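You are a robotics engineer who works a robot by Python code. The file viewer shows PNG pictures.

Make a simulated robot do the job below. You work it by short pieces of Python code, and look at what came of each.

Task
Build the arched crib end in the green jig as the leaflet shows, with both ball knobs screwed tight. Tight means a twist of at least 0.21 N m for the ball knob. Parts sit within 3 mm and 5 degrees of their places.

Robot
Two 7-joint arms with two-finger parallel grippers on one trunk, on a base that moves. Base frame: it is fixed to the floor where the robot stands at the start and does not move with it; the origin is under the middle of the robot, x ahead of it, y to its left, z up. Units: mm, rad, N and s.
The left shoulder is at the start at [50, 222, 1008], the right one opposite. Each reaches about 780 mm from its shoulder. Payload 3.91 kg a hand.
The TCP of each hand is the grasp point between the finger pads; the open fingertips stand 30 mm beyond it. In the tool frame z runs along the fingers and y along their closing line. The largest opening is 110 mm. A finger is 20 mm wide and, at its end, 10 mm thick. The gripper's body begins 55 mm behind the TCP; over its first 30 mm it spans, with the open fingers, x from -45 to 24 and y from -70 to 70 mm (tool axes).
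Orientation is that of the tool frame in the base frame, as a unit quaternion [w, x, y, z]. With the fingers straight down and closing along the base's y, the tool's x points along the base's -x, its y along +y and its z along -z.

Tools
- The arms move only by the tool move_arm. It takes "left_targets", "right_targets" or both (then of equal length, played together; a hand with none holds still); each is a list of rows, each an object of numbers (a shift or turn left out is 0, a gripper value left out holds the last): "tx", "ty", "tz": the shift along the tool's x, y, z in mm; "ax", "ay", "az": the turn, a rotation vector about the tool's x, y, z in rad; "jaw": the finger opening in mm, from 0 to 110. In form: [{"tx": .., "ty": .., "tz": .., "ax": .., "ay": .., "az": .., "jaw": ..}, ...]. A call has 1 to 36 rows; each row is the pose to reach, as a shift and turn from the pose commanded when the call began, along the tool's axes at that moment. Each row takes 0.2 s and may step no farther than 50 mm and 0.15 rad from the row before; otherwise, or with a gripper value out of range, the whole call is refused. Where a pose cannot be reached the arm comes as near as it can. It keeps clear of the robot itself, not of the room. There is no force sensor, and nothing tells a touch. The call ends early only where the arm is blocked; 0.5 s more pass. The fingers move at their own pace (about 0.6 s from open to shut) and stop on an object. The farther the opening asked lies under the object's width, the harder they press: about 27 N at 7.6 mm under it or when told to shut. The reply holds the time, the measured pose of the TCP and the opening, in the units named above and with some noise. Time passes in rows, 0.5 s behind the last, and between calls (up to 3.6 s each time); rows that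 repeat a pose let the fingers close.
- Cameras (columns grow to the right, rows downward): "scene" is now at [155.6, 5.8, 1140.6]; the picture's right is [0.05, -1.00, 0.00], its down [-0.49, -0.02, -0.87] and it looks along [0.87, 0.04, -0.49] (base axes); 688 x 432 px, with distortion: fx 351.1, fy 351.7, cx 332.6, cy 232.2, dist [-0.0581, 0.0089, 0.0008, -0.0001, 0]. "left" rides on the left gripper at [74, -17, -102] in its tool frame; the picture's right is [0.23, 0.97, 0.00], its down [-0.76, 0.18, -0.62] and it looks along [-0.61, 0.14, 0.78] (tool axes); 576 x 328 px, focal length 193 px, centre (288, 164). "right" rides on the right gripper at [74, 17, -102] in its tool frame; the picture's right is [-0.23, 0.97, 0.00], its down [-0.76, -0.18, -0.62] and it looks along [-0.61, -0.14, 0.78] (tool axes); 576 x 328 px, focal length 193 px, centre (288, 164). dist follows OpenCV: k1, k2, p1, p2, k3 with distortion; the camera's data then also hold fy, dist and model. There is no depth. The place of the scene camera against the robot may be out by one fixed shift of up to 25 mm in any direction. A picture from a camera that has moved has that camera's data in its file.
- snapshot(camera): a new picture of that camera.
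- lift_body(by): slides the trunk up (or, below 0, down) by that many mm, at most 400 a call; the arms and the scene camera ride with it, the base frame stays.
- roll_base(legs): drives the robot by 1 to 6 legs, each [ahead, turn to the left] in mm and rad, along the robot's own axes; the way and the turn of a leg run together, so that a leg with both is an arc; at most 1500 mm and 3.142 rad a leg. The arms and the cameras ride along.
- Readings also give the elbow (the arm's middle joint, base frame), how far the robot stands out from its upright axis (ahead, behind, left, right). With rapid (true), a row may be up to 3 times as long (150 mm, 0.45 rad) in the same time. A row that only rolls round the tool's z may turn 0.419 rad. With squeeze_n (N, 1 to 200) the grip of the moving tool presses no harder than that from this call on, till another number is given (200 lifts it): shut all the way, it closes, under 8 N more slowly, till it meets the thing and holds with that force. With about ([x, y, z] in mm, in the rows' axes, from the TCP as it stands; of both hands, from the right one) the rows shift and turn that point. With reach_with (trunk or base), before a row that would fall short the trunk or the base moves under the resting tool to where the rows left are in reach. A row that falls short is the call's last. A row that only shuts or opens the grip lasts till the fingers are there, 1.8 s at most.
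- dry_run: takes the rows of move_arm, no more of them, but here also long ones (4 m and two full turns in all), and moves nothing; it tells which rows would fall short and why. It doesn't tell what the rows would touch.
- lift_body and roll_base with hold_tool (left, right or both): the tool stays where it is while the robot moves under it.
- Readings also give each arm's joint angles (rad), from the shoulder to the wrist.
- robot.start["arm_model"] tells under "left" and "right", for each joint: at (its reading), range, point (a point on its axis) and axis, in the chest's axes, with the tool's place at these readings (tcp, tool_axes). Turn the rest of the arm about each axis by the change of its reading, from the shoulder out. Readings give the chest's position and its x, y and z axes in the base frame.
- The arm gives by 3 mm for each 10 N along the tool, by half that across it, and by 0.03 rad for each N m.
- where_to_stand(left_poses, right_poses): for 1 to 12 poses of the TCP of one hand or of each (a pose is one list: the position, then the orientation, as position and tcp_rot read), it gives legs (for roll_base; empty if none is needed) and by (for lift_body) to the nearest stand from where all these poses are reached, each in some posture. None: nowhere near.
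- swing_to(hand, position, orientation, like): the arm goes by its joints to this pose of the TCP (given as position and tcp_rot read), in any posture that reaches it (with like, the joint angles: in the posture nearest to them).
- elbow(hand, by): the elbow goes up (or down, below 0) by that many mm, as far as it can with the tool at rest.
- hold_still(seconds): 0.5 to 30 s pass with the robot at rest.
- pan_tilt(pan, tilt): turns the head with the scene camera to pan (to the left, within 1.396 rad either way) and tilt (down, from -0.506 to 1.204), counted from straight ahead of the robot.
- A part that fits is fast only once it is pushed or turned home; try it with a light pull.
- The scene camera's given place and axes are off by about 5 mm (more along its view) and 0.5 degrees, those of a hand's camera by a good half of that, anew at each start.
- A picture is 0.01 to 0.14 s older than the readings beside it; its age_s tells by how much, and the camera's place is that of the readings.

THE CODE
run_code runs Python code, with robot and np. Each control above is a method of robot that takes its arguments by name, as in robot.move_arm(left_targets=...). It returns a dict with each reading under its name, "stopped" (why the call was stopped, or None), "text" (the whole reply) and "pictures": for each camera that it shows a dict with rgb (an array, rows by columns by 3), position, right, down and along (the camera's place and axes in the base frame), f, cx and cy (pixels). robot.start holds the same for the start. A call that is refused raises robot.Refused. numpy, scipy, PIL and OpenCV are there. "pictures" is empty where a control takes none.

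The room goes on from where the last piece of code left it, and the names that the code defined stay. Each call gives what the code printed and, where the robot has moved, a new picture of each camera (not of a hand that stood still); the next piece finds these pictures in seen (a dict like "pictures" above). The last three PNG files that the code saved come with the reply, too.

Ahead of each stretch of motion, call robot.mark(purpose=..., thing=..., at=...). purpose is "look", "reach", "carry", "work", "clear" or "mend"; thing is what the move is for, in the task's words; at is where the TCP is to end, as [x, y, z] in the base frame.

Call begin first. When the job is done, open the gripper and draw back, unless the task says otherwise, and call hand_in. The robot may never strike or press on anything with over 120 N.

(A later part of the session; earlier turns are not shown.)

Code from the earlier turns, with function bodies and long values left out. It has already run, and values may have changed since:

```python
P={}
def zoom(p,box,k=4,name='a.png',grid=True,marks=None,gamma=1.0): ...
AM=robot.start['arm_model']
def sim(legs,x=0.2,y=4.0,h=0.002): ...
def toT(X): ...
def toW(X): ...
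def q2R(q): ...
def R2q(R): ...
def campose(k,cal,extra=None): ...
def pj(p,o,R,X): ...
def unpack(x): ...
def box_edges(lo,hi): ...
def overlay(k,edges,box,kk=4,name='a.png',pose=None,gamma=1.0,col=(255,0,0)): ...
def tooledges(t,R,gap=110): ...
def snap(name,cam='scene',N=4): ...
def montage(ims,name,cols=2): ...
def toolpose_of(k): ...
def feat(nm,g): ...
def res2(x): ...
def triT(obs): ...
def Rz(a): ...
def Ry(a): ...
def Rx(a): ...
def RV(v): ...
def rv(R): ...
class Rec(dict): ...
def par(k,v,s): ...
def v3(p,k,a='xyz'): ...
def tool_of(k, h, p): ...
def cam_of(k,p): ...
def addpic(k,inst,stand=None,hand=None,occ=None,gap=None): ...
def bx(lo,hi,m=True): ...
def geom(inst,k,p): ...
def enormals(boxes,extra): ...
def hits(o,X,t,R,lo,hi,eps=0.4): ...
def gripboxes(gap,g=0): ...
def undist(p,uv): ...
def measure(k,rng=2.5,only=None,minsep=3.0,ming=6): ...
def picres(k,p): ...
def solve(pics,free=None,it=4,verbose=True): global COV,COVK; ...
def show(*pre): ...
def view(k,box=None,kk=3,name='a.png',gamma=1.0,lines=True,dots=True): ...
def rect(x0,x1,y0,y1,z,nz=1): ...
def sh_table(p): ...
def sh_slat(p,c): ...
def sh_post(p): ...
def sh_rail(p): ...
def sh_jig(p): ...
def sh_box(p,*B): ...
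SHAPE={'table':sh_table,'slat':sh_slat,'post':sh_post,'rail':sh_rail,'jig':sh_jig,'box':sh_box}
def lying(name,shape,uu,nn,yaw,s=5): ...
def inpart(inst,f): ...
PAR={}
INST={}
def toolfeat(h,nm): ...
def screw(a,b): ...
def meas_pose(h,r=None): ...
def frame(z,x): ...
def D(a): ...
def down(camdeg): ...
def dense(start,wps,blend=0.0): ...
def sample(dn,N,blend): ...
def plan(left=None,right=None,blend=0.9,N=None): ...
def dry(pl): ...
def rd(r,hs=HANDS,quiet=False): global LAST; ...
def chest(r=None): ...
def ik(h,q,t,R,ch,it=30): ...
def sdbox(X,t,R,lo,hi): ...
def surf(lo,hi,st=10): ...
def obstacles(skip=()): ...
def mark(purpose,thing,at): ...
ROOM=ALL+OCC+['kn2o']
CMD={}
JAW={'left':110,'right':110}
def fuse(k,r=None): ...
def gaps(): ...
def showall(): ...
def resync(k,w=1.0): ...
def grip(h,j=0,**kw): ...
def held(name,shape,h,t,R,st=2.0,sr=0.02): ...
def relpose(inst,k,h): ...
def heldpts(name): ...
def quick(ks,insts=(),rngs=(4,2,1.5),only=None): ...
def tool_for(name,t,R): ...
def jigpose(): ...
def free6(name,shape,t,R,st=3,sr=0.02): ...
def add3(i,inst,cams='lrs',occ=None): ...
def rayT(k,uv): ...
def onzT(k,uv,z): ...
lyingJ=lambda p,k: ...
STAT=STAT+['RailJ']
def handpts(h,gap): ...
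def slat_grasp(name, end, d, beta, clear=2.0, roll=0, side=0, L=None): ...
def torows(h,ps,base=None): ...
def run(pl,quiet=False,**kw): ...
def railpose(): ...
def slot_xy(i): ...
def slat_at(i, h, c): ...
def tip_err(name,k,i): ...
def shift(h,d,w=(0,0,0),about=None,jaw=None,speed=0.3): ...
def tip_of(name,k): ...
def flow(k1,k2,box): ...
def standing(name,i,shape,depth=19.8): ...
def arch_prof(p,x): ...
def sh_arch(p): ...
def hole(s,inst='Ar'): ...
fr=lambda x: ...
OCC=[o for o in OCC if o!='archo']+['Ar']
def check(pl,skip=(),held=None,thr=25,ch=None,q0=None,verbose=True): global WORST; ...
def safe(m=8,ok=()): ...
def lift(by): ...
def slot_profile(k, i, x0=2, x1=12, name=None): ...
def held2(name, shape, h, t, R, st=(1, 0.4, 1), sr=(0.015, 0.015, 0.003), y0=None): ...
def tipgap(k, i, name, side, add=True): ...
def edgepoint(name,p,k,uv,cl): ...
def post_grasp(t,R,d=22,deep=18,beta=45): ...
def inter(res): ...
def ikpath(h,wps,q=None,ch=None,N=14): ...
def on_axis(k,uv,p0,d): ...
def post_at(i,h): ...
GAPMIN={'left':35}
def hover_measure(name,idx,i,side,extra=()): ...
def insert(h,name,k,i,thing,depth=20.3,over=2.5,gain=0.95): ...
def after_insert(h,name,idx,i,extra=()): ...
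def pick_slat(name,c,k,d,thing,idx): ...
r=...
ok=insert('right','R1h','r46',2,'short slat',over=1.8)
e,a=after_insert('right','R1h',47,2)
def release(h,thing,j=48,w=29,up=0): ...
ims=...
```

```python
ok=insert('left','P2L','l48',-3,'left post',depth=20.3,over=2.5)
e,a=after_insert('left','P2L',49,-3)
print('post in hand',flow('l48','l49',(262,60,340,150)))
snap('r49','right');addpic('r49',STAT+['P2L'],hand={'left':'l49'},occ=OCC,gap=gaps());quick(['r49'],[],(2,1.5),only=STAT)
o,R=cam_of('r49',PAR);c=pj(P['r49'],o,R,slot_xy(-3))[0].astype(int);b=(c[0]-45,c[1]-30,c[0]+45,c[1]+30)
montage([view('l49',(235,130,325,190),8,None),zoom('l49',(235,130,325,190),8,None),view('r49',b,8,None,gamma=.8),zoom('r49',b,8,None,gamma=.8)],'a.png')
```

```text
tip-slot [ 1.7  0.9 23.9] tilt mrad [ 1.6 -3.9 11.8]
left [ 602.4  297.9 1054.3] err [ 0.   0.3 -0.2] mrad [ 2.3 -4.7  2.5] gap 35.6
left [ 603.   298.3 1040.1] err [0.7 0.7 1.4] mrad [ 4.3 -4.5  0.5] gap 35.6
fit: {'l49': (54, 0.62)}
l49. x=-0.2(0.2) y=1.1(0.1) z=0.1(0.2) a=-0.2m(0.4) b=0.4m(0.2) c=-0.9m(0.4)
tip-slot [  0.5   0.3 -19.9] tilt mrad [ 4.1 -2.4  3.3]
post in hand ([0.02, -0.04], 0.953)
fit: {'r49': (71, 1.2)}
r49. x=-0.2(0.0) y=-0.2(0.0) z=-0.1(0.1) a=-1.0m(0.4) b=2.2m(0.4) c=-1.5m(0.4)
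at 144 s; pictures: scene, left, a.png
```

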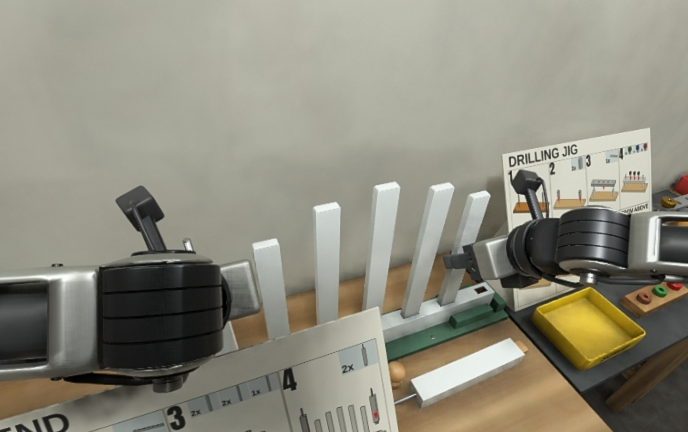

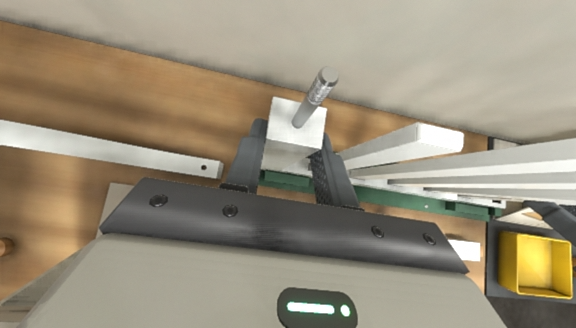

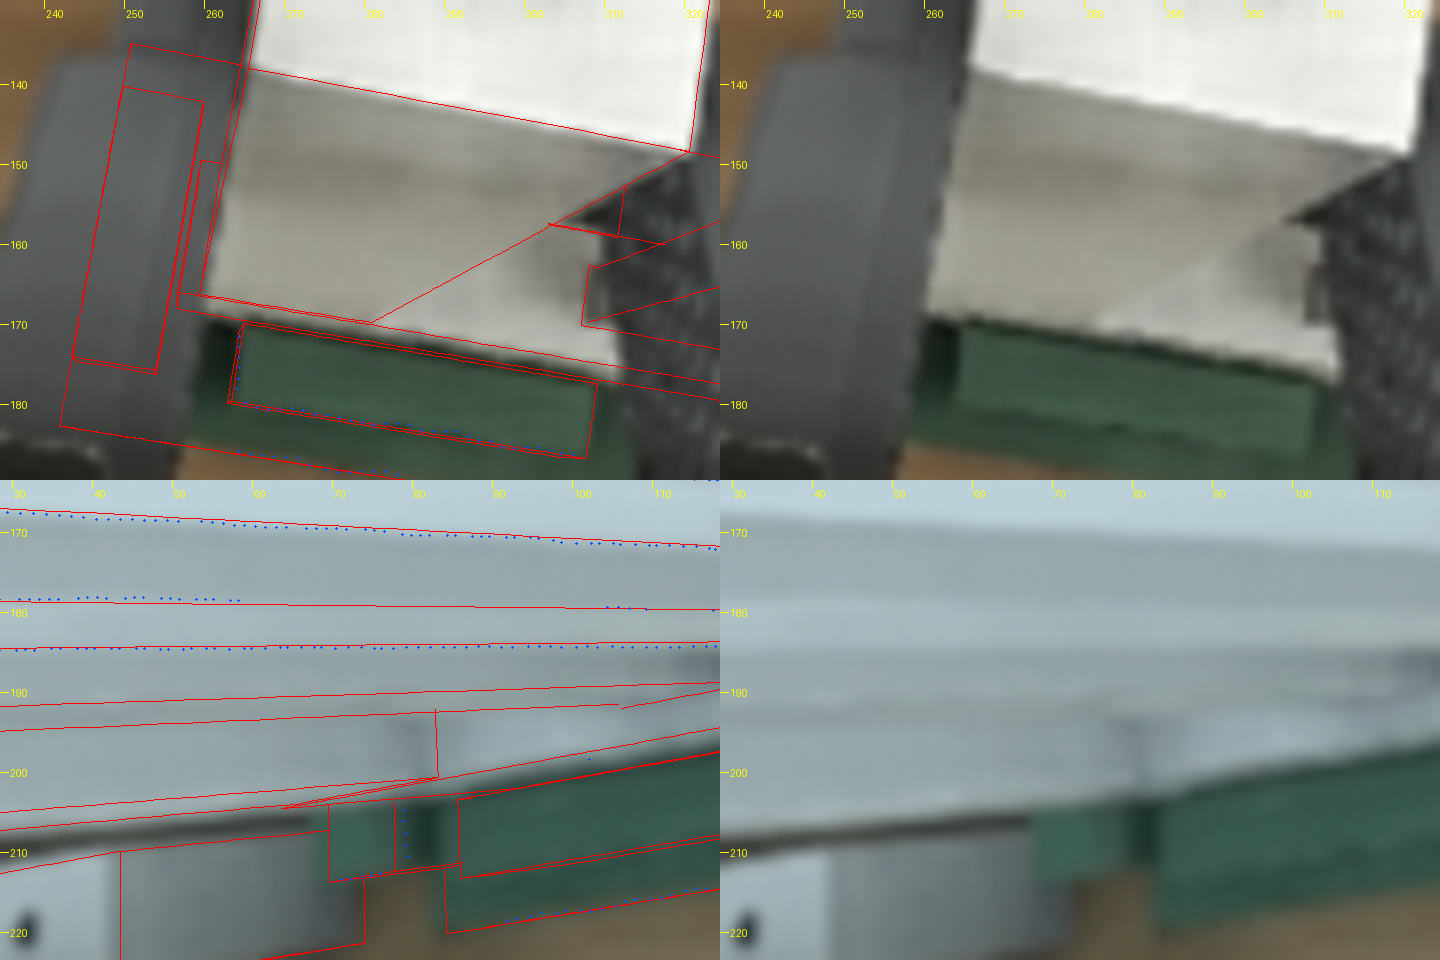

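```python
mark('work','left post (press home, light pull)',CMD['left'][0]+[0,0,4.5])
r=run(plan(left=[shift('left',[0,0,-6],speed=0.12)]),quiet=True)
e1,a=after_insert('left','P2L',50,-3);snap('r50','right')
r=run(plan(left=[shift('left',[0,0,10.5],speed=0.12)]),quiet=True)
e2,a=after_insert('left','P2L',51,-3);snap('r51','right')
print('post in hand',flow('l49','l51',(262,60,340,150)))
for k in('r50','r51'): print(k,'jig',flow('r49',k,(66,205,110,222)),'arch',flow('r49',k,(20,208,60,228)))
montage([zoom(k,(40,180,130,225),8,None,gamma=.8) for k in('r49','r50','r51')]+[zoom('l51',(235,140,325,185),8,None)],'a.png')
```

```text
left [ 604.3  297.4 1040.5] err [ 1.9 -0.3  7.8] mrad [12.1 -2.8  2.4] gap 35.6
fit: {'l50': (54, 0.89)}
l50. x=-0.1(0.2) y=0.9(0.1) z=-0.0(0.2) a=-1.4m(0.4) b=2.1m(0.2) c=0.4m(0.4)
tip-slot [  0.6   1.1 -19.9] tilt mrad [ 9.9 -0.7  3.2]
left [ 601.7  297.  1042.7] err [-0.7 -0.7 -0.5] mrad [ 5.6 -6.7 -0.4] gap 35.6
fit: {'l51': (54, 0.7)}
l51. x=1.0(0.2) y=-0.6(0.1) z=-0.2(0.2) a=1.3m(0.4) b=3.2m(0.2) c=-1.7m(0.4)
tip-slot [ -0.2  -1.1 -17.5] tilt mrad [ 4.7 -3.6  3.6]
post in hand ([0.11, 0.13], 0.993)
r50 jig ([-0.15, -0.19], 0.983) arch ([-0.08, -0.17], 0.998)
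r51 jig ([-0.01, 0.15], 0.968) arch ([-0.28, 0.42], 0.994)
at 146 s; pictures: scene, a.png
```

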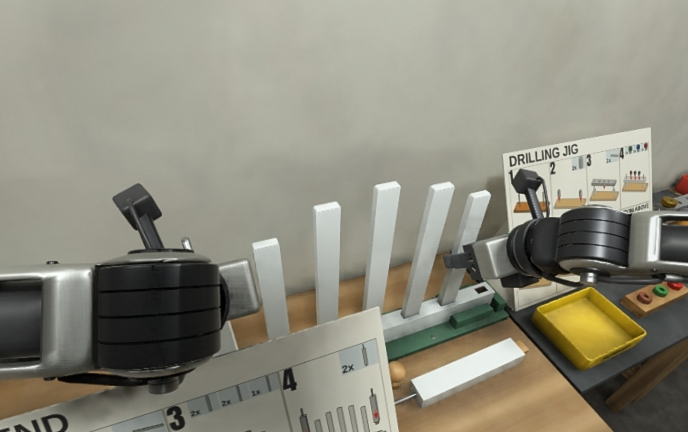

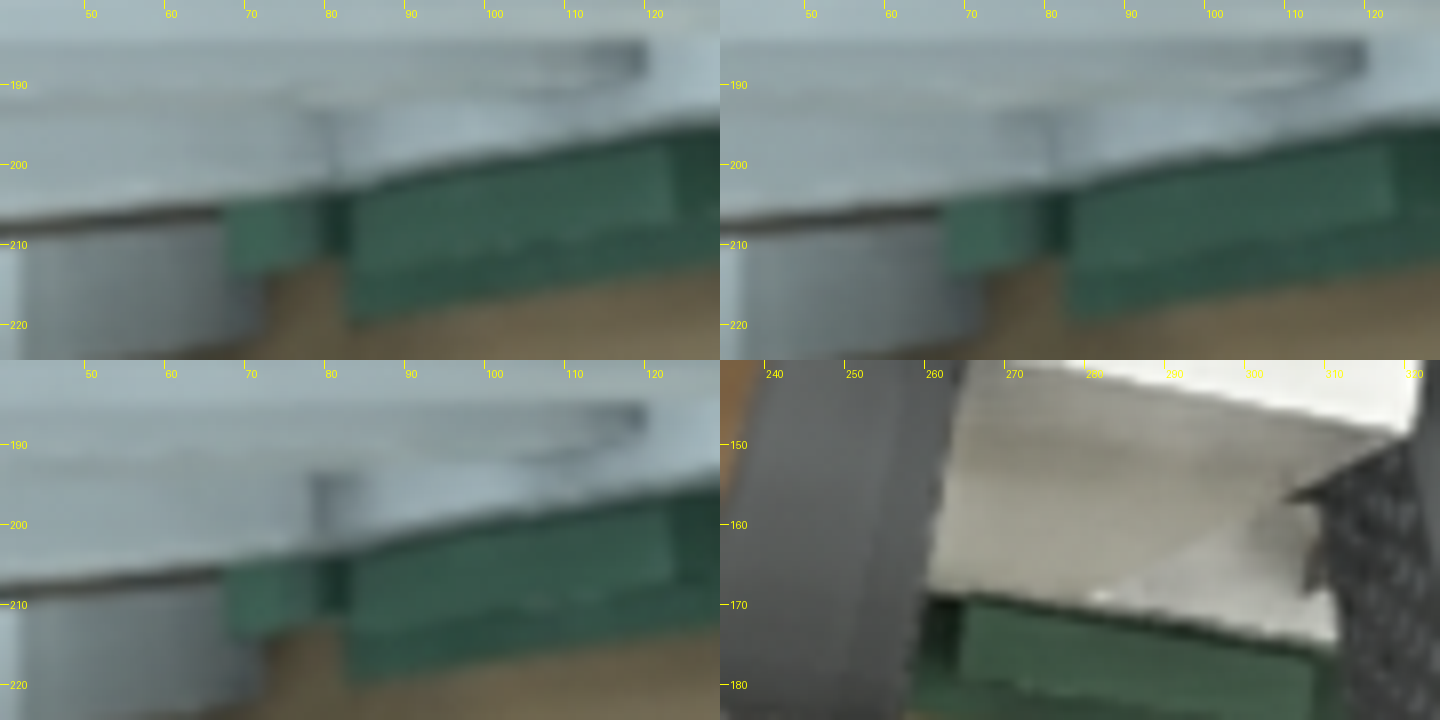

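```python
import inspect
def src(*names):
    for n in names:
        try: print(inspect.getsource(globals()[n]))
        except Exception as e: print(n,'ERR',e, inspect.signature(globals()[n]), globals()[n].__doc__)
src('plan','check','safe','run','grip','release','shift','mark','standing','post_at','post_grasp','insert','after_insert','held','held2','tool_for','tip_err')
print(STAT, ROOM, OCC)
print({h:(np.round(CMD[h][0],1)) for h in CMD}, JAW)
```

```text
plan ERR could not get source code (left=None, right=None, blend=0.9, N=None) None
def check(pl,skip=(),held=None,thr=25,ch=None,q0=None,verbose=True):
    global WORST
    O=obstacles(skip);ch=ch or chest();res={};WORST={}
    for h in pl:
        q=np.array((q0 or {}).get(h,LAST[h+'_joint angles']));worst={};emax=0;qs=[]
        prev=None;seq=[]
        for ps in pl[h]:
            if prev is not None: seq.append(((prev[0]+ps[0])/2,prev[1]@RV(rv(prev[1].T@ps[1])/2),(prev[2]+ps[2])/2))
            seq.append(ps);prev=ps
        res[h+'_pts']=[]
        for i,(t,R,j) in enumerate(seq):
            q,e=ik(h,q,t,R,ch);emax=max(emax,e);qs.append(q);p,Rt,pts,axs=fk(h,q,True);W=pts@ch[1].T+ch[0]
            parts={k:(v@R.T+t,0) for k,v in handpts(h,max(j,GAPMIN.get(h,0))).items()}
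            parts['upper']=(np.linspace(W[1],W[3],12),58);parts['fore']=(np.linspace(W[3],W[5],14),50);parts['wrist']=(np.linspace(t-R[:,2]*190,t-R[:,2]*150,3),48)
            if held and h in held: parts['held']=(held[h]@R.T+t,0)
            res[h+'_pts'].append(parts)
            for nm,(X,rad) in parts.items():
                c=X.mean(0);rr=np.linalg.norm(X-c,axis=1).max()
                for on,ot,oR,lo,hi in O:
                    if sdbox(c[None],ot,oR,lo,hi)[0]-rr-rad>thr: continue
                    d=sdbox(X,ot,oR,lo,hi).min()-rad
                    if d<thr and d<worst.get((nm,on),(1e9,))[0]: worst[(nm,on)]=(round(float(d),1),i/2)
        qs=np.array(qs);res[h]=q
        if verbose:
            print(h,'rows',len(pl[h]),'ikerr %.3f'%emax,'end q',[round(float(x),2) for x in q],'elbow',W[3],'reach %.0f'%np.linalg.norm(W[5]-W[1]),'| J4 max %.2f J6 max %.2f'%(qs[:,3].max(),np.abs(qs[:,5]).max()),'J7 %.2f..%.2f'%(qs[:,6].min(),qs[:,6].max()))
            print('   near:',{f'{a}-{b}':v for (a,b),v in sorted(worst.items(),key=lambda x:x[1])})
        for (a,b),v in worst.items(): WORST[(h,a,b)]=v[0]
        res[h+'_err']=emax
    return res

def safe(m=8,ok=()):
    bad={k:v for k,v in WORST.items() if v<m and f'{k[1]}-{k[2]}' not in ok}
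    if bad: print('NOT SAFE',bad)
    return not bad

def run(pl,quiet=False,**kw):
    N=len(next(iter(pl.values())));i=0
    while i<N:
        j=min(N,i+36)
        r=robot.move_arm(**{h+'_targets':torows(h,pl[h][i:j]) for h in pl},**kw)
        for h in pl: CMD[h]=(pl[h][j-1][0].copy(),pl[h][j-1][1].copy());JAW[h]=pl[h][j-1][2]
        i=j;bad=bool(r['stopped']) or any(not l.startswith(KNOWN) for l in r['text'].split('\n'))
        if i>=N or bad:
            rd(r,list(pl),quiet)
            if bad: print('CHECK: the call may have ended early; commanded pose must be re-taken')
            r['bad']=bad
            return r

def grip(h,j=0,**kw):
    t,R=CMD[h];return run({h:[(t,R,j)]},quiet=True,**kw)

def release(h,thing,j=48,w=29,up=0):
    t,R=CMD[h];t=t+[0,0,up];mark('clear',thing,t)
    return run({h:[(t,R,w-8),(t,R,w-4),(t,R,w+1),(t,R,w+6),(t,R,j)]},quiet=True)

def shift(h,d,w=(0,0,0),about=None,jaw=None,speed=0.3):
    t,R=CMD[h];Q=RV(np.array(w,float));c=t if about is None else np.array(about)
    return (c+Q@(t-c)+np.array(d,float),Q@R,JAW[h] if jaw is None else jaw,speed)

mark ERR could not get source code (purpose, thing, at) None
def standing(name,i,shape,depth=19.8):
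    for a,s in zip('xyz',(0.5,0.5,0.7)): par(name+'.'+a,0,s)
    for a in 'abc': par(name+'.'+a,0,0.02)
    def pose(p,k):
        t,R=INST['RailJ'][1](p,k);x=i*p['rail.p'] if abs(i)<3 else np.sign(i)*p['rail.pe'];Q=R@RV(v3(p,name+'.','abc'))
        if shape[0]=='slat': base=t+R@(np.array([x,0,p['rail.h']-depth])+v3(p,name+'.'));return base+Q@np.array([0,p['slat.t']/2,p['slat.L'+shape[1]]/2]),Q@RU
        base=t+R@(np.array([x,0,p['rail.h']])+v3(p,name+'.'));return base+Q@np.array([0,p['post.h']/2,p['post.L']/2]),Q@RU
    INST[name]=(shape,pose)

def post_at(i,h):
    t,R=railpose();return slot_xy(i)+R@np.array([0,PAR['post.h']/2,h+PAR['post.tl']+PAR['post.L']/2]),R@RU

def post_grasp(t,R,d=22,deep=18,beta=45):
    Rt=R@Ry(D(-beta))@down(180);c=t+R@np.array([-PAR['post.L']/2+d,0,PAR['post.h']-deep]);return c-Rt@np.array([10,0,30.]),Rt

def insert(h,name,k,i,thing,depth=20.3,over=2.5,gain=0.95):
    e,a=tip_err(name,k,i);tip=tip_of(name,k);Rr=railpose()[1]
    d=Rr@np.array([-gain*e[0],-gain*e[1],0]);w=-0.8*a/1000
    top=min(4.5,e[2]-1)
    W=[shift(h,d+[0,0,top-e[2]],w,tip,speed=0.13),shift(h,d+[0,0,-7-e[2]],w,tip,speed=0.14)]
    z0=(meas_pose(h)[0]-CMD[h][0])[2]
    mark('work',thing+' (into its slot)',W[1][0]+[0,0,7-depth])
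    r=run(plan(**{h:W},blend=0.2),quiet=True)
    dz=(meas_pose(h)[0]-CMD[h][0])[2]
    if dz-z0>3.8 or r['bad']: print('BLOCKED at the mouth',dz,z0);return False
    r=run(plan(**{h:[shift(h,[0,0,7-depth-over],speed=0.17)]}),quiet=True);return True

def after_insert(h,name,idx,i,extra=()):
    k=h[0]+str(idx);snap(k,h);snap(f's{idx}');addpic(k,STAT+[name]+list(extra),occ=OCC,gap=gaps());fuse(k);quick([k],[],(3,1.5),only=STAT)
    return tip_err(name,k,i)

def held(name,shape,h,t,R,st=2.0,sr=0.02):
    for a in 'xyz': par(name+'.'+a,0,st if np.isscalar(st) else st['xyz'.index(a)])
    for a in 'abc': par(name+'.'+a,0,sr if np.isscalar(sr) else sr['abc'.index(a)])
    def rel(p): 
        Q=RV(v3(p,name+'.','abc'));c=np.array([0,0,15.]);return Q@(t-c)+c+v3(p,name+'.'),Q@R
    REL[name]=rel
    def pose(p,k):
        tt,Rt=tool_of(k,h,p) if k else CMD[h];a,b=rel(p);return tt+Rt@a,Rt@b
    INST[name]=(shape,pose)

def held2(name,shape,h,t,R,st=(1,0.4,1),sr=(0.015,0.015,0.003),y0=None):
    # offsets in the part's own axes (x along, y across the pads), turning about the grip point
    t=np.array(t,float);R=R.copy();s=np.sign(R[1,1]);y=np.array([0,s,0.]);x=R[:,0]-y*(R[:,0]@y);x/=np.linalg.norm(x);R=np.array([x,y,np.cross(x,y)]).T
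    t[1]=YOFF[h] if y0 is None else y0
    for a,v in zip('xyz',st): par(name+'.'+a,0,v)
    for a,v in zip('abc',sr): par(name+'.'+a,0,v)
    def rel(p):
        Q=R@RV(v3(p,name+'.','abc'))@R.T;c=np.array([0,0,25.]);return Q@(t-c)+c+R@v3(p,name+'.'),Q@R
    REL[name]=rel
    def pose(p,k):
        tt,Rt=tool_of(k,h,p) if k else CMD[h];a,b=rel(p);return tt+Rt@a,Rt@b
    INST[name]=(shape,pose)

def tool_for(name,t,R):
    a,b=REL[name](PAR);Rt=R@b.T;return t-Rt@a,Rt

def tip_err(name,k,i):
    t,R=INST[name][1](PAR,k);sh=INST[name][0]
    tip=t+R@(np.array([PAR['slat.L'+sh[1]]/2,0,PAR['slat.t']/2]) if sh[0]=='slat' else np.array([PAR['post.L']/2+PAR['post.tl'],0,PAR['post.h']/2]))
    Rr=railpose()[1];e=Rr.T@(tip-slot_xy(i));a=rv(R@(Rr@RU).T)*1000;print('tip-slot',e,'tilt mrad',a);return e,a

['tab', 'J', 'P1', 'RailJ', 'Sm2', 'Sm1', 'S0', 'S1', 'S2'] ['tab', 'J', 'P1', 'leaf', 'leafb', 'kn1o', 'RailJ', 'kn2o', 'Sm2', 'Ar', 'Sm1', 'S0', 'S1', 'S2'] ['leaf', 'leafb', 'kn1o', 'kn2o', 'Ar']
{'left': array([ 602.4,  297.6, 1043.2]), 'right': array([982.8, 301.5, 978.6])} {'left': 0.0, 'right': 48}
at 146 s; pictures: none, as the robot has not moved
```

```python
for c in ('scene','left','right'):
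    r=robot.snapshot(camera=c)
    from PIL import Image
    im=Image.fromarray(r['pictures'][c]['rgb']);im=im.resize((im.width*2,im.height*2),Image.LANCZOS);im.save(f'/tmp/now_{c}.png')
print(r['text'])
```

```text
taken
at 146 s; pictures: now_scene.png, now_left.png, now_right.png
```

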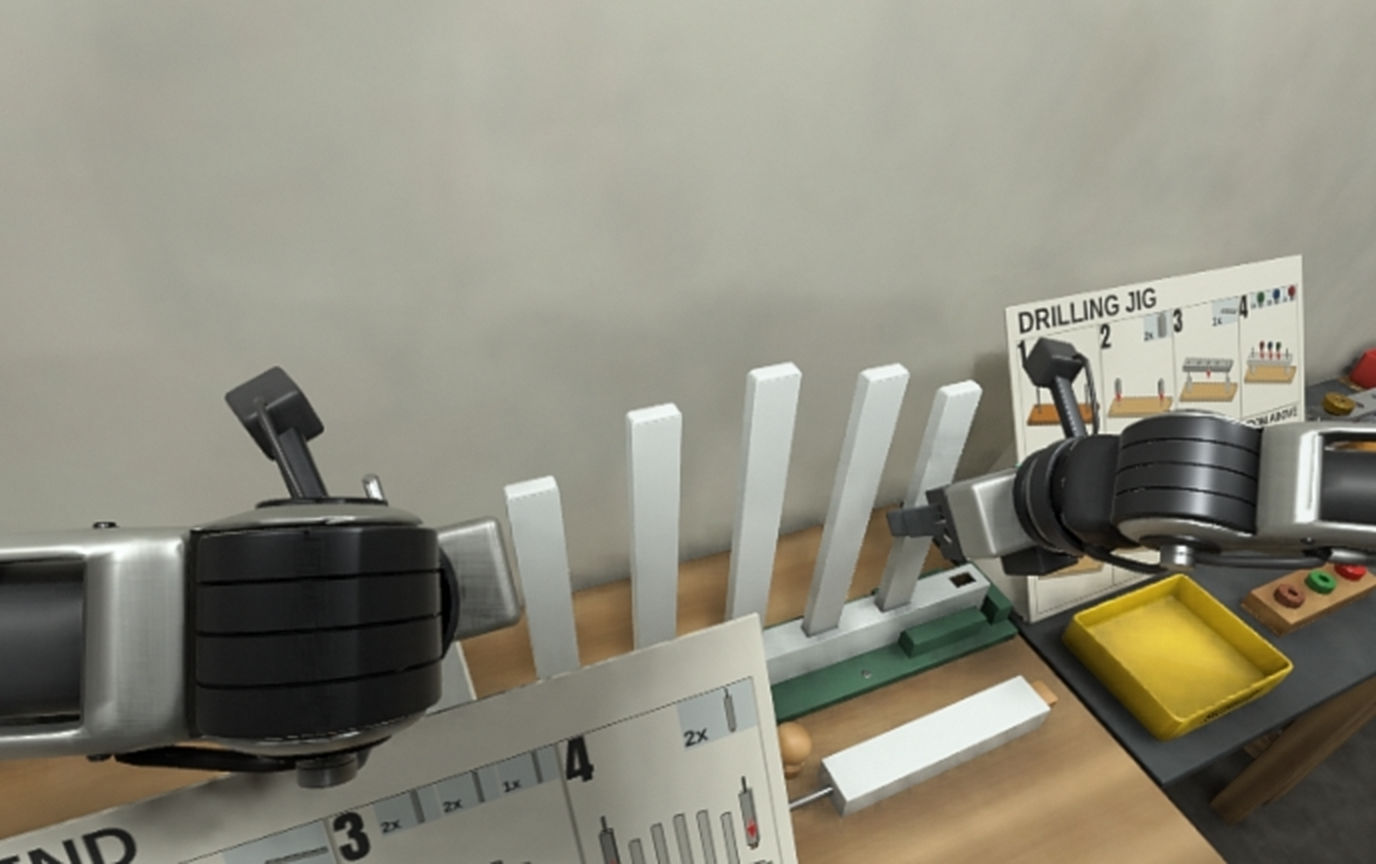

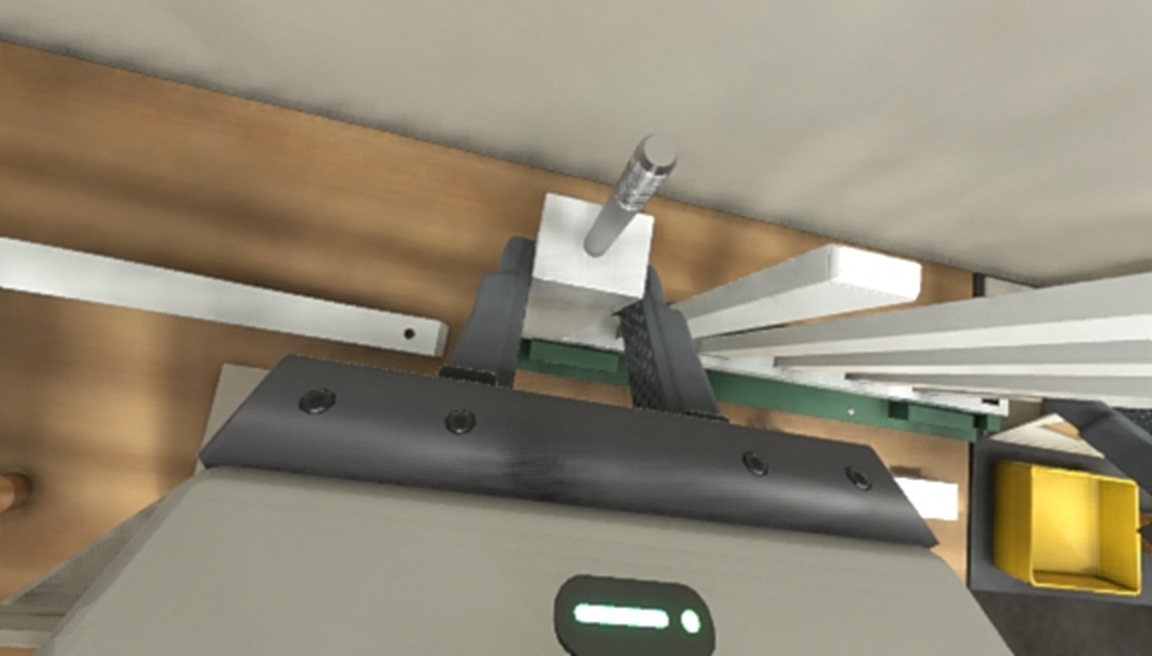

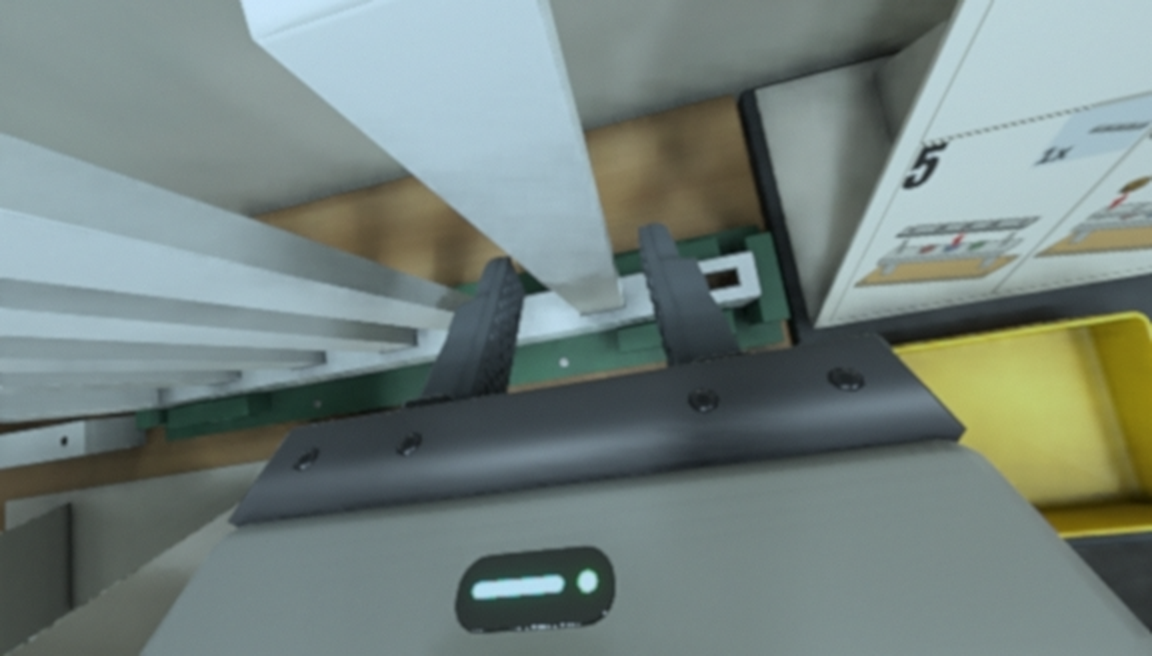

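```python
W=[shift('left',[0,0,-3.6],speed=0.15)]
mark('work','left post (onto its seat)',W[0][0])
r=run(plan(left=W),quiet=True)
k='l52';snap(k,'left');addpic(k,STAT+['P2L'],occ=OCC,gap=gaps());fuse(k);quick([k],[],(3,1.5),only=STAT)
tip_err('P2L',k,-3)
print(meas_pose('left')[0],CMD['left'][0])
```

```text
left [ 602.4  296.3 1041.5] err [ 0.  -1.3  1.9] mrad [ 3.8 -6.2 -0.2] gap 35.6
fit: {'l52': (56, 0.7)}
l52. x=-0.4(0.2) y=0.8(0.1) z=-1.3(0.2) a=-0.9m(0.4) b=2.0m(0.2) c=0.4m(0.4)
tip-slot [ -0.3  -1.3 -19.6] tilt mrad [ 3.2 -3.1  3.3]
[ 602.4  296.3 1041.5] [ 602.4  297.6 1039.6]
at 146 s; pictures: scene
```

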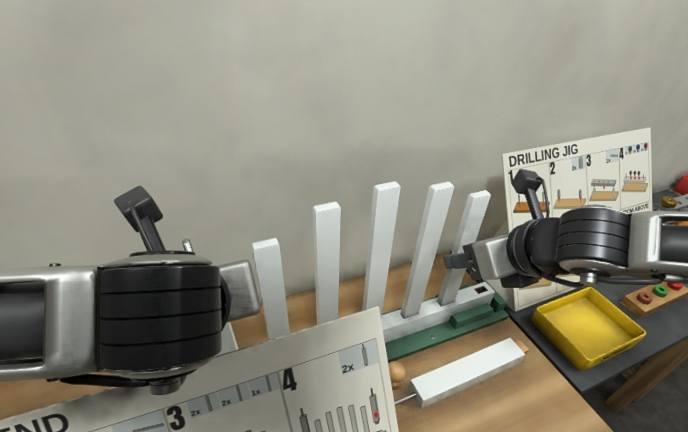

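```python
r=release('left','left post',j=56,w=36)
standing('PL',-3,('post',))
for c,h in (('l','left'),('r','right'),('s','scene')): snap(c+'53',h)
ks=add3(53,STAT+['PL'])
quick(ks,['PL'],(4,2,1.5))
a=view('l53',kk=2,name='a.png')
```

```text
left [ 601.8  296.2 1039.2] err [-0.6 -1.4 -0.4] mrad [-4.3 -4.9  1.9] gap 55.8
fit: {'l53': (70, 0.77), 'r53': (57, 0.82), 's53': (125, 0.82)}
l53. x=0.5(0.1) y=1.7(0.1) z=-0.4(0.2) a=0.5m(0.4) b=1.8m(0.2) c=0.5m(0.4)
r53. x=0.2(0.0) y=-0.4(0.0) z=-1.9(0.1) a=0.9m(0.4) b=-0.8m(0.3) c=-1.4m(0.3)
s53. x=0.6(0.2) y=-1.0(0.3) z=-0.5(0.2) a=1.1m(0.5) b=-1.0m(0.3) c=-1.4m(0.5)
PL. x=-0.0(0.5) y=-0.0(0.4) z=0.5(0.3) a=1.2m(2.3) b=1.9m(2.5) c=0.6m(5.1)
at 149 s; pictures: scene, left, a.png
```

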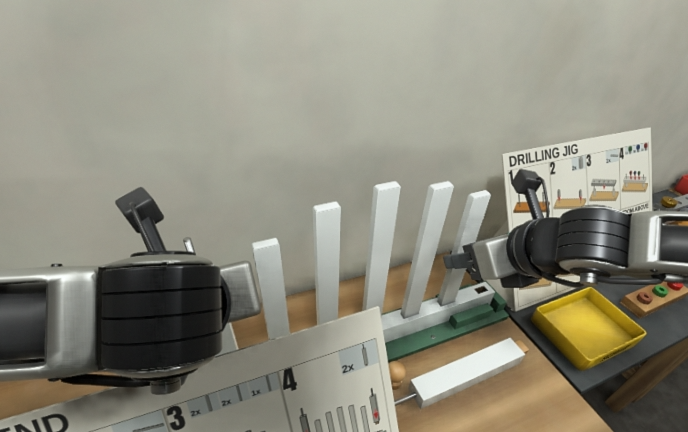

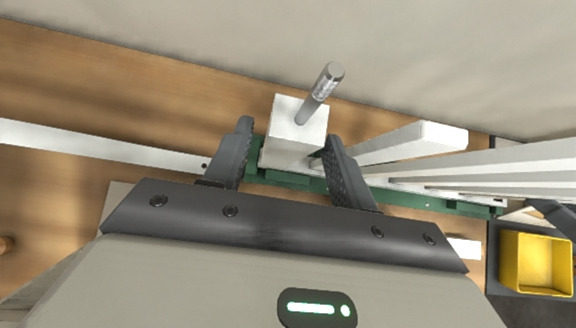

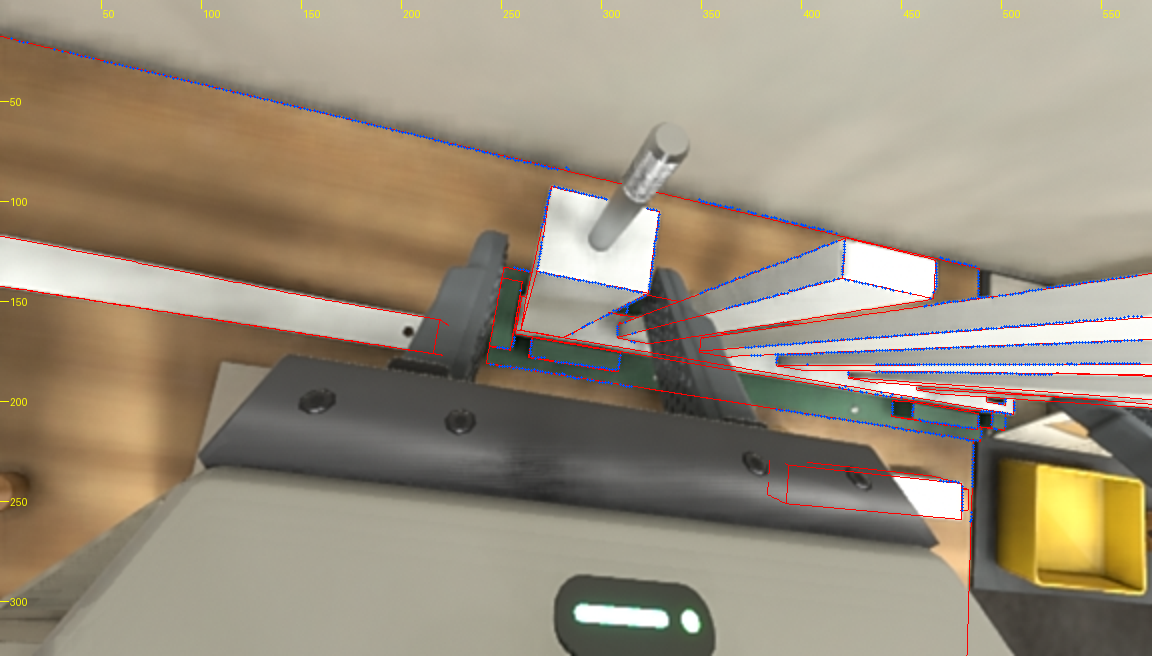

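```python
STAT.append('PL');ROOM.append('PL')
tP,RP=INST['P1'][1](PAR,None);print(tP,RP)
print(SHAPE['post'](PAR)[0])
print([ (o[0],np.round(o[1]),o[3],o[4]) for o in obstacles() if o[0] not in ('J','RailJ','Ar')])
t0,R0=CMD['right']
for d,beta in ((150,20),(130,20),(130,30),(150,30),(110,20),(110,30),(150,38),(120,12)):
    tg,Rg=post_grasp(tP,RP,d=d,deep=22,beta=beta)
    a=Rg.T@(tP-tg);b=Rg.T@RP
    tq,Rq=post_at(3,-20);Rt=Rq@b.T;tt=tq-Rt@a
    print('---',d,beta,tg,tt)
    pl=plan(right=[(t0+[0,-35,8],R0,48,1),(tg-Rg[:,2]*60+[0,0,20],Rg,60,1),(tg,Rg,60,0.5),(tg+[0,0,70],Rg,36,0.5),(tt+[0,-20,60],Rt,36,1),(tt,Rt,36,0.5)])
    res=check(pl,skip=('P1',),thr=30)
```

```text
[958.6 212.7 795. ] [[ 1. -0.  0.]
 [ 0.  1.  0.]
 [ 0.  0.  1.]]
[(array([-99.9, -17.9,   0. ]), array([99.9, 17.9, 27.4]), True), (array([ 99.9, -10.7,   8.5]), array([120.3,  10.7,  18.9]), True), (array([-154.9,   -3. ,   10.7]), array([-99.9,   3. ,  16.7]), False)]
[('wall', array([557., 479.,   0.]), array([-2000.,     0.,     0.]), array([2000.,  500., 3000.])), ('leaf2', array([1128.,  283.,  790.]), array([ 0.,  0., -4.]), array([430., 316.,   3.])), ('leaf2', array([1128.,  283.,  790.]), array([0., 0., 0.]), array([430., 190.,   6.])), ('leaf2', array([1128.,  283.,  790.]), array([60., 60.,  0.]), array([430., 190., 110.])), ('tray', array([0., 0., 0.]), array([1120.,  135.,  700.]), array([1300.,  270.,  828.])), ('tab2', array([0., 0., 0.]), array([1115.,  100.,  700.]), array([2300.,  480.,  795.])), ('tab', array([557., 240., 795.]), array([-553.6, -238.8,  -25. ]), array([553.6, 238.8,   0. ])), ('P1', array([959., 213., 795.]), array([-99.9, -17.9,   0. ]), array([99.9, 17.9, 27.4])), ('P1', array([959., 213., 795.]), array([ 99.9, -10.7,   8.5]), array([120.3,  10.7,  18.9])), ('P1',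 array([959., 213., 795.]), array([-154.9,   -3. ,   10.7]), array([-99.9,   3. ,  16.7])), ('leaf', array([553.,  46., 792.]), array([-216.,   -4.,   -4.]), array([217., 316.,   3.])), ('leafb', array([553.,  46., 792.]), array([-214.,    0.,    0.]), array([214., 196.,   5.])), ('leafb', array([553.,  46., 792.]), array([-150.,   60.,    0.]), array([150., 190., 100.])), ('kn1o', array([228., 123., 792.]), array([-18., -18.,   0.]), array([18., 18., 52.])), ('kn2o', array([842., 247., 794.]), array([-16., -16.,   0.]), array([16., 16., 50.])), ('Sm2', array([681., 327., 951.]), array([-123.5,  -14.8,    0. ]), array([123.5,  14.8,  11.5])), ('Sm1', array([756., 328., 967.]), array([-139.7,  -14.8,    0. ]), array([139.7,  14.8,  11.5])), ('S0', array([831., 329., 973.]), array([-145.8,  -14.8,    0. ]), array([145.8,  14.8,  11.5])), ('S1', array([906., 326., 967.]), array([-139.7,  -14.8,    0. ]), array([139.7,  14.8,  11.5])), ('S2', array([982., 330., 951.]), array([-123.5,  -14.8,    0. ]), array([123.5,  14.8,  11.5])), ('PL', array([603., 335., 949.]), array([-99.9, -17.9,   0. ]), array([99.9, 17.9, 27.4])), ('PL', array([603., 335., 949.]), array([ 99.9, -10.7,   8.5]), array([120.3,  10.7,  18.9])), ('PL', array([603., 335., 949.]), array([-154.9,   -3. ,   10.7]), array([-99.9,   3. ,  16.7]))]
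--- 150 20 [1007.7  214.2  832. ] [1059.8  301.8  899.3]
right rows 40 ikerr 0.283 end q [2.03, 1.88, -2.53, 1.89, -2.84, 0.07, 1.01] elbow [1110.5 -154.3 1179.2] reach 376 | J4 max 2.20 J6 max 1.49 J7 -0.82..1.06
   near: {'fing-S2': (11.2, 0.0), 'cam-S1': (12.6, 8.0), 'fing-tab': (18.2, 17.0), 'fing-J': (26.1, 17.0), 'cam-S2': (27.2, 6.0), 'fing-S1': (27.4, 0.0)}
--- 130 20 [987.7 213.6 832. ] [1059.8  301.8  919.3]
right rows 40 ikerr 0.251 end q [1.99, 1.86, -2.48, 1.9, -2.83, 0.09, 1.03] elbow [1112.4 -150.3 1185. ] reach 373 | J4 max 2.21 J6 max 1.53 J7 -0.76..1.06
   near: {'fing-S2': (11.2, 0.0), 'cam-S1': (11.8, 7.5), 'fing-tab': (18.2, 17.0), 'fing-J': (26.5, 17.0), 'fing-S1': (27.4, 0.0), 'cam-S2': (29.5, 5.5)}
--- 130 30 [982.3 213.4 831.4] [1059.8  302.5  924.7]
right rows 41 ikerr 0.127 end q [1.99, 1.71, -2.54, 1.87, -2.86, 0.19, 1.18] elbow [1120.1 -109.9 1202.4] reach 380 | J4 max 2.21 J6 max 1.69 J7 -0.64..1.18
   near: {'cam-S1': (6.6, 7.5), 'fing-S2': (11.1, 0.0), 'fing-tab': (16.7, 18.0), 'cam-S0': (25.7, 10.5), 'fing-J': (26.2, 18.0), 'fing-S1': (27.4, 0.0), 'cam-S2': (28.4, 28.5)}
--- 150 30 [1002.3  214.   831.4] [1059.8  302.5  904.7]
right rows 41 ikerr 0.174 end q [1.94, 1.68, -2.53, 1.84, -2.84, 0.16, 1.17] elbow [1120.7 -105.  1206. ] reach 386 | J4 max 2.21 J6 max 1.66 J7 -0.69..1.17
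   near: {'cam-S1': (6.4, 7.5), 'fing-S2': (11.1, 0.0), 'fing-tab': (16.7, 18.0), 'fing-J': (25.7, 18.0), 'cam-S2': (26.1, 28.5), 'fing-S1': (27.4, 0.0)}
--- 110 20 [967.8 213.  832. ] [1059.8  301.8  939.3]
right rows 40 ikerr 0.199 end q [2.03, 1.87, -2.5, 1.91, -2.86, 0.1, 1.04] elbow [1111.3 -151.8 1180.6] reach 370 | J4 max 2.21 J6 max 1.56 J7 -0.70..1.06
   near: {'fing-S2': (11.2, 0.0), 'cam-S1': (11.8, 7.0), 'fing-tab': (18.2, 17.0), 'fing-J': (27.0, 17.0), 'fing-S1': (27.4, 0.0)}
--- 110 30 [962.3 212.8 831.4] [1059.8  302.5  944.7]
right rows 41 ikerr 0.094 end q [1.91, 1.7, -2.44, 1.89, -2.85, 0.21, 1.18] elbow [1120.4 -109.7 1206.2] reach 375 | J4 max 2.21 J6 max 1.73 J7 -0.58..1.18
   near: {'cam-S1': (6.8, 7.5), 'fing-S2': (11.1, 0.0), 'fing-tab': (16.7, 18.0), 'cam-S0': (21.4, 10.0), 'fore-leaf': (25.8, 15.0), 'fing-J': (26.7, 18.0), 'fing-S1': (27.4, 0.0), 'wrist-leaf': (27.8, 15.0)}
--- 150 38 [998.  213.9 830.2] [1059.8  303.7  909. ]
right rows 41 ikerr 0.052 end q [-0.31, 1.41, -0.27, 1.8, -2.84, 0.28, 1.12] elbow [1116.8  -87.7 1173.8] reach 396 | J4 max 2.21 J6 max 1.79 J7 -0.61..1.28
   near: {'cam-S1': (2.4, 7.5), 'fing-S2': (11.2, 0.0), 'cam-S2': (11.3, 29.5), 'cam-kn2o': (17.3, 18.0), 'fing-tab': (17.4, 18.0), 'cam-S0': (21.7, 10.5), 'fing-J': (26.0, 18.0), 'fing-S1': (27.4, 0.0), 'hous-S2': (29.9, 26.0)}
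--- 120 12 [982.2 213.4 831.8] [1059.8  302.   924.8]
right rows 40 ikerr 0.281 end q [2.14, 2.05, -2.56, 1.92, -2.8, -0.01, 0.83] elbow [1093.  -187.7 1146.8] reach 370 | J4 max 2.21 J6 max 1.41 J7 -0.84..1.06
   near: {'fing-S2': (11.1, 0.0), 'cam-S1': (16.9, 8.0), 'fing-tab': (17.1, 17.0), 'fing-J': (26.5, 17.0), 'fing-S1': (27.4, 0.0)}
at 149 s; pictures: none, as the robot has not moved
```

```python
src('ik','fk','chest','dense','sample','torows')
print(np.round(AM['right']['range'],2));print(np.round(LAST['right_joint angles'],2),np.round(LAST['left_joint angles'],2))
def trace(h,pl,q=None,ch=None,every=2):
    q=np.array(LAST[h+'_joint angles']) if q is None else q;ch=ch or chest()
    for i,(t,R,j) in enumerate(pl[h]):
        q,e=ik(h,q,t,R,ch)
        if i%every==0 or e>0.01: print(i,np.round(t),'e %.3f'%e,[round(float(x),2) for x in q])
    return q
d,beta=130,25
tg,Rg=post_grasp(tP,RP,d=d,deep=22,beta=beta)
a=Rg.T@(tP-tg);b=Rg.T@RP
tq,Rq=post_at(3,-20);Rt=Rq@b.T;tt=tq-Rt@a
pl=plan(right=[(t0+[0,-35,8],R0,48,1),(tg-Rg[:,2]*60+[0,0,20],Rg,60,1),(tg,Rg,60,0.5),(tg+[0,0,70],Rg,36,0.5),(tt+[0,-20,60],Rt,36,1),(tt,Rt,36,0.5)])
trace('right',pl)
print(dry({'right':pl['right'][:36]}))
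```

```text
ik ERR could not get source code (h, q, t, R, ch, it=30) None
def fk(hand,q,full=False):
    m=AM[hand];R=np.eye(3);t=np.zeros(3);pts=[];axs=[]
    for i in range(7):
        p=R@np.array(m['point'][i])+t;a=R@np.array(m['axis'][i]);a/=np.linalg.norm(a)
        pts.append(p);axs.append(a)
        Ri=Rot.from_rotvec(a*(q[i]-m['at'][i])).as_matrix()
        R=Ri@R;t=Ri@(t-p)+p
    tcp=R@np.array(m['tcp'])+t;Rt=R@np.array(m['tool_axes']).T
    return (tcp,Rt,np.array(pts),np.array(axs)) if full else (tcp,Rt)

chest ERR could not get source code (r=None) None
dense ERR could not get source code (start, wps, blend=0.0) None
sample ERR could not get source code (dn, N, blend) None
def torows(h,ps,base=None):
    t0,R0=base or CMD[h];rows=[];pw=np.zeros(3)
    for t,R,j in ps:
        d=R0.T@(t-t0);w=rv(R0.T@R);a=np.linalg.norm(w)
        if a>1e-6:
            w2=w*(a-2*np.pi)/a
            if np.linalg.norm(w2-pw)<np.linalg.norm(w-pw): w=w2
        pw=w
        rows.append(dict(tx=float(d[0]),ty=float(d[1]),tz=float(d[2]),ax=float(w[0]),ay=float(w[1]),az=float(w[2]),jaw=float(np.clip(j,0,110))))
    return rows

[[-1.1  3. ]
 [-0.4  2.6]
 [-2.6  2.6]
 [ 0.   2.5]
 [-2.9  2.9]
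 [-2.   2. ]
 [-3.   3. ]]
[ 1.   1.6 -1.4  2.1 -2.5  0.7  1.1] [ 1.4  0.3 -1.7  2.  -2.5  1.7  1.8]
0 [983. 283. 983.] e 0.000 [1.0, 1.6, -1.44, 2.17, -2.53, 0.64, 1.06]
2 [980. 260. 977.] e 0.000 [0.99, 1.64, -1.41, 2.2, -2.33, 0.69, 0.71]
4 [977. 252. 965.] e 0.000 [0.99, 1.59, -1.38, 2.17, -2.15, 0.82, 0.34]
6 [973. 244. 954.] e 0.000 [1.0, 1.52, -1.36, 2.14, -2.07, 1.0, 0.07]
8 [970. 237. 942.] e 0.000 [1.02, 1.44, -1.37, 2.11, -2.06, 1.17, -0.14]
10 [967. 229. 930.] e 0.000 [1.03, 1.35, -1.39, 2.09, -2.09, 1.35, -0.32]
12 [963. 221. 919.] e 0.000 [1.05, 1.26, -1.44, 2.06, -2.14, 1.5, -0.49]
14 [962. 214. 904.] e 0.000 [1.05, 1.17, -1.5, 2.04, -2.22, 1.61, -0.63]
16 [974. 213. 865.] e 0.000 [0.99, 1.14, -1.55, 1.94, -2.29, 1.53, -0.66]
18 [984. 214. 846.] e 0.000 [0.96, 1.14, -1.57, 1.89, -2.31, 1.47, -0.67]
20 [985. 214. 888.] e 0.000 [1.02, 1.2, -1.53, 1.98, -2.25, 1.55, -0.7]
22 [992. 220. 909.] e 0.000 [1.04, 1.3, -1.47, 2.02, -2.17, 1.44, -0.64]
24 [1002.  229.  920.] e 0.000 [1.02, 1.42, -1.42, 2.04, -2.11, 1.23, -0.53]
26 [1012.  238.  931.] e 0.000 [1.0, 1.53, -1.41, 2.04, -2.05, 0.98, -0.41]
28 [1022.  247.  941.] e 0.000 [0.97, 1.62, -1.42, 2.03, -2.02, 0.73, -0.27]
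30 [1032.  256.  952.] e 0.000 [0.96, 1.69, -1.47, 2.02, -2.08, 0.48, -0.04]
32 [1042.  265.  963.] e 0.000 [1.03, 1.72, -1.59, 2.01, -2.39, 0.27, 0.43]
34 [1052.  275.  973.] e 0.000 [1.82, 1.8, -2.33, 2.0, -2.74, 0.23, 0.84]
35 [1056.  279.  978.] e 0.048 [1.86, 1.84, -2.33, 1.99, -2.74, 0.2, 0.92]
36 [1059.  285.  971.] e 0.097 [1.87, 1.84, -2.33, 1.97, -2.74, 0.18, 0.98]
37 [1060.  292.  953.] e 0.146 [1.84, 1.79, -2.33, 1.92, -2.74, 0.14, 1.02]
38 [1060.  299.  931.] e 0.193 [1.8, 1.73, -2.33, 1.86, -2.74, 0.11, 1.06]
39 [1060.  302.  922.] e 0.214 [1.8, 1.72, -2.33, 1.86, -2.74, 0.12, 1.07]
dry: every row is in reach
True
at 149 s; pictures: scene
```

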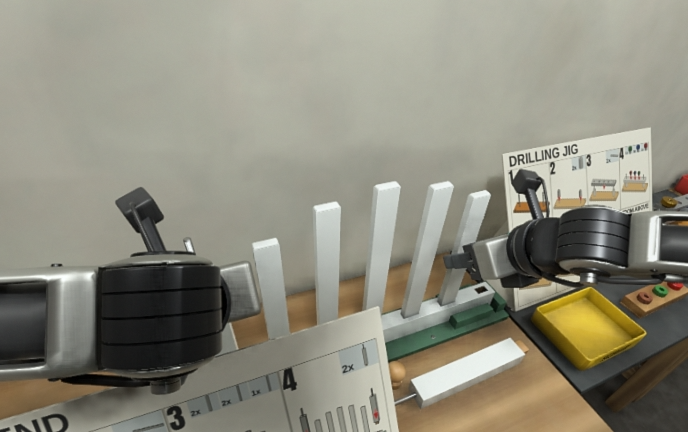

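```python
for d,beta in ((135,35),(120,35),(145,40),(130,40),(100,33),(150,43)):
    tg,Rg=post_grasp(tP,RP,d=d,deep=21,beta=beta)
    a=Rg.T@(tP-tg);b=Rg.T@RP
    tq,Rq=post_at(3,-20);Rt=Rq@b.T;tt=tq-Rt@a
    print('---',d,beta,tg,tt)
    Rm=RV(0.45*rv(Rg@R0.T))@R0
    wps=[(t0+[0,-40,8],R0,48,1),(np.array([975,205,950.]),Rm,55,1),(tg-Rg[:,2]*50+[15,0,15],Rg,60,1),(tg,Rg,60,0.5),(tg+[10,0,70],Rg,36,0.5),(tt+[0,-30,60],Rt,36,1),(tt+[0,0,30],Rt,36,1),(tt,Rt,36,0.5)]
    pl=plan(right=wps)
    res=check(pl,skip=('P1',),thr=30)
    ps=pl['right'][::2]+[pl['right'][-1]]
    print(robot.dry_run(right_targets=torows('right',ps))['text'][:300])
```

```text
--- 135 35 [984.6 213.5 831.7] [1059.8  302.1  922.4]
right rows 40 ikerr 0.079 end q [1.92, 1.62, -2.52, 1.85, -2.85, 0.23, 1.24] elbow [1121.6  -87.4 1213.1] reach 385 | J4 max 2.25 J6 max 1.72 J7 -0.64..1.24
   near: {'fing-S2': (11.3, 0.0), 'cam-S1': (17.0, 26.5), 'fing-tab': (19.1, 18.0), 'cam-S2': (23.7, 28.5), 'cam-kn2o': (24.1, 18.0), 'fing-S1': (27.5, 0.0), 'fing-J': (27.9, 18.0)}
every row is in reach
--- 120 35 [969.6 213.1 831.7] [1059.8  302.1  937.4]
right rows 40 ikerr 0.048 end q [1.9, 1.63, -2.47, 1.87, -2.86, 0.25, 1.24] elbow [1121.5  -91.4 1212.3] reach 380 | J4 max 2.25 J6 max 1.75 J7 -0.60..1.24
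   near: {'fing-S2': (11.3, 0.0), 'cam-S1': (15.8, 26.5), 'fing-tab': (19.1, 18.0), 'cam-kn2o': (23.2, 18.0), 'cam-S2': (25.9, 28.5), 'fing-S1': (27.5, 0.0), 'fing-J': (28.2, 17.5)}
every row is in reach
--- 145 40 [992.  213.7 830.8] [1059.8  303.   915. ]
right rows 40 ikerr 0.001 end q [-0.01, 1.51, -0.61, 1.81, -2.86, 0.28, 1.24] elbow [1120.1  -73.9 1199.1] reach 393 | J4 max 2.26 J6 max 1.78 J7 -0.61..1.27
   near: {'cam-S1': (9.3, 26.5), 'fing-S2': (11.3, 0.0), 'cam-kn2o': (12.9, 18.0), 'cam-S2': (13.1, 29.0), 'fing-tab': (18.1, 18.0), 'fing-J': (26.9, 18.0), 'fing-S1': (27.5, 0.0)}
right hand would fall short: row 20, 21 (row 20: joint 5 at its end (1 is at the shoulder); short by 8.0 mm and 0.0 rad; another posture of the arm reaches the last pose; with reach_with the robot looks for a place from which the rows are in reach)
--- 130 40 [977.  213.3 830.8] [1059.8  303.   930. ]
right rows 40 ikerr 0.001 end q [1.09, 1.56, -1.71, 1.84, -2.86, 0.28, 1.3] elbow [1121.2  -72.  1216.7] reach 386 | J4 max 2.26 J6 max 1.81 J7 -0.58..1.30
   near: {'cam-S1': (7.8, 27.0), 'cam-kn2o': (10.8, 18.0), 'fing-S2': (11.3, 0.0), 'cam-S2': (15.6, 29.0), 'fing-tab': (18.1, 18.0), 'fing-J': (27.2, 18.0), 'fing-S1': (27.5, 0.0), 'fore-leaf': (27.6, 15.5), 'wrist-leaf': (29.6, 15.5)}
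every row is in reach
--- 100 33 [950.7 212.5 832. ] [1059.8  301.8  956.3]
right rows 40 ikerr 0.028 end q [2.01, 1.69, -2.53, 1.91, -2.85, 0.26, 1.19] elbow [1120.4 -106.3 1203.8] reach 372 | J4 max 2.25 J6 max 1.76 J7 -0.57..1.24
   near: {'fing-S2': (11.2, 0.0), 'cam-S1': (18.1, 27.0), 'fing-tab': (19.5, 18.0), 'fore-leaf': (23.1, 15.5), 'wrist-leaf': (25.2, 15.5), 'fing-S1': (27.5, 0.0), 'cam-kn2o': (28.1, 18.0), 'fing-J': (28.4, 17.0)}
every row is in reach
--- 150 43 [995.5 213.8 830.2] [1059.8  303.7  911.5]
right rows 40 ikerr 0.001 end q [0.98, 1.52, -1.62, 1.8, -2.74, 0.29, 1.18] elbow [1120.1  -62.2 1209.5] reach 395 | J4 max 2.26 J6 max 1.81 J7 -0.60..1.18
   near: {'cam-S1': (4.8, 26.5), 'cam-kn2o': (6.2, 18.0), 'cam-S2': (6.7, 29.0), 'fing-S2': (11.4, 0.0), 'fing-tab': (17.8, 18.0), 'fing-J': (26.4, 18.0), 'fing-S1': (27.5, 0.0)}
every row is in reach
at 149 s; pictures: scene
```

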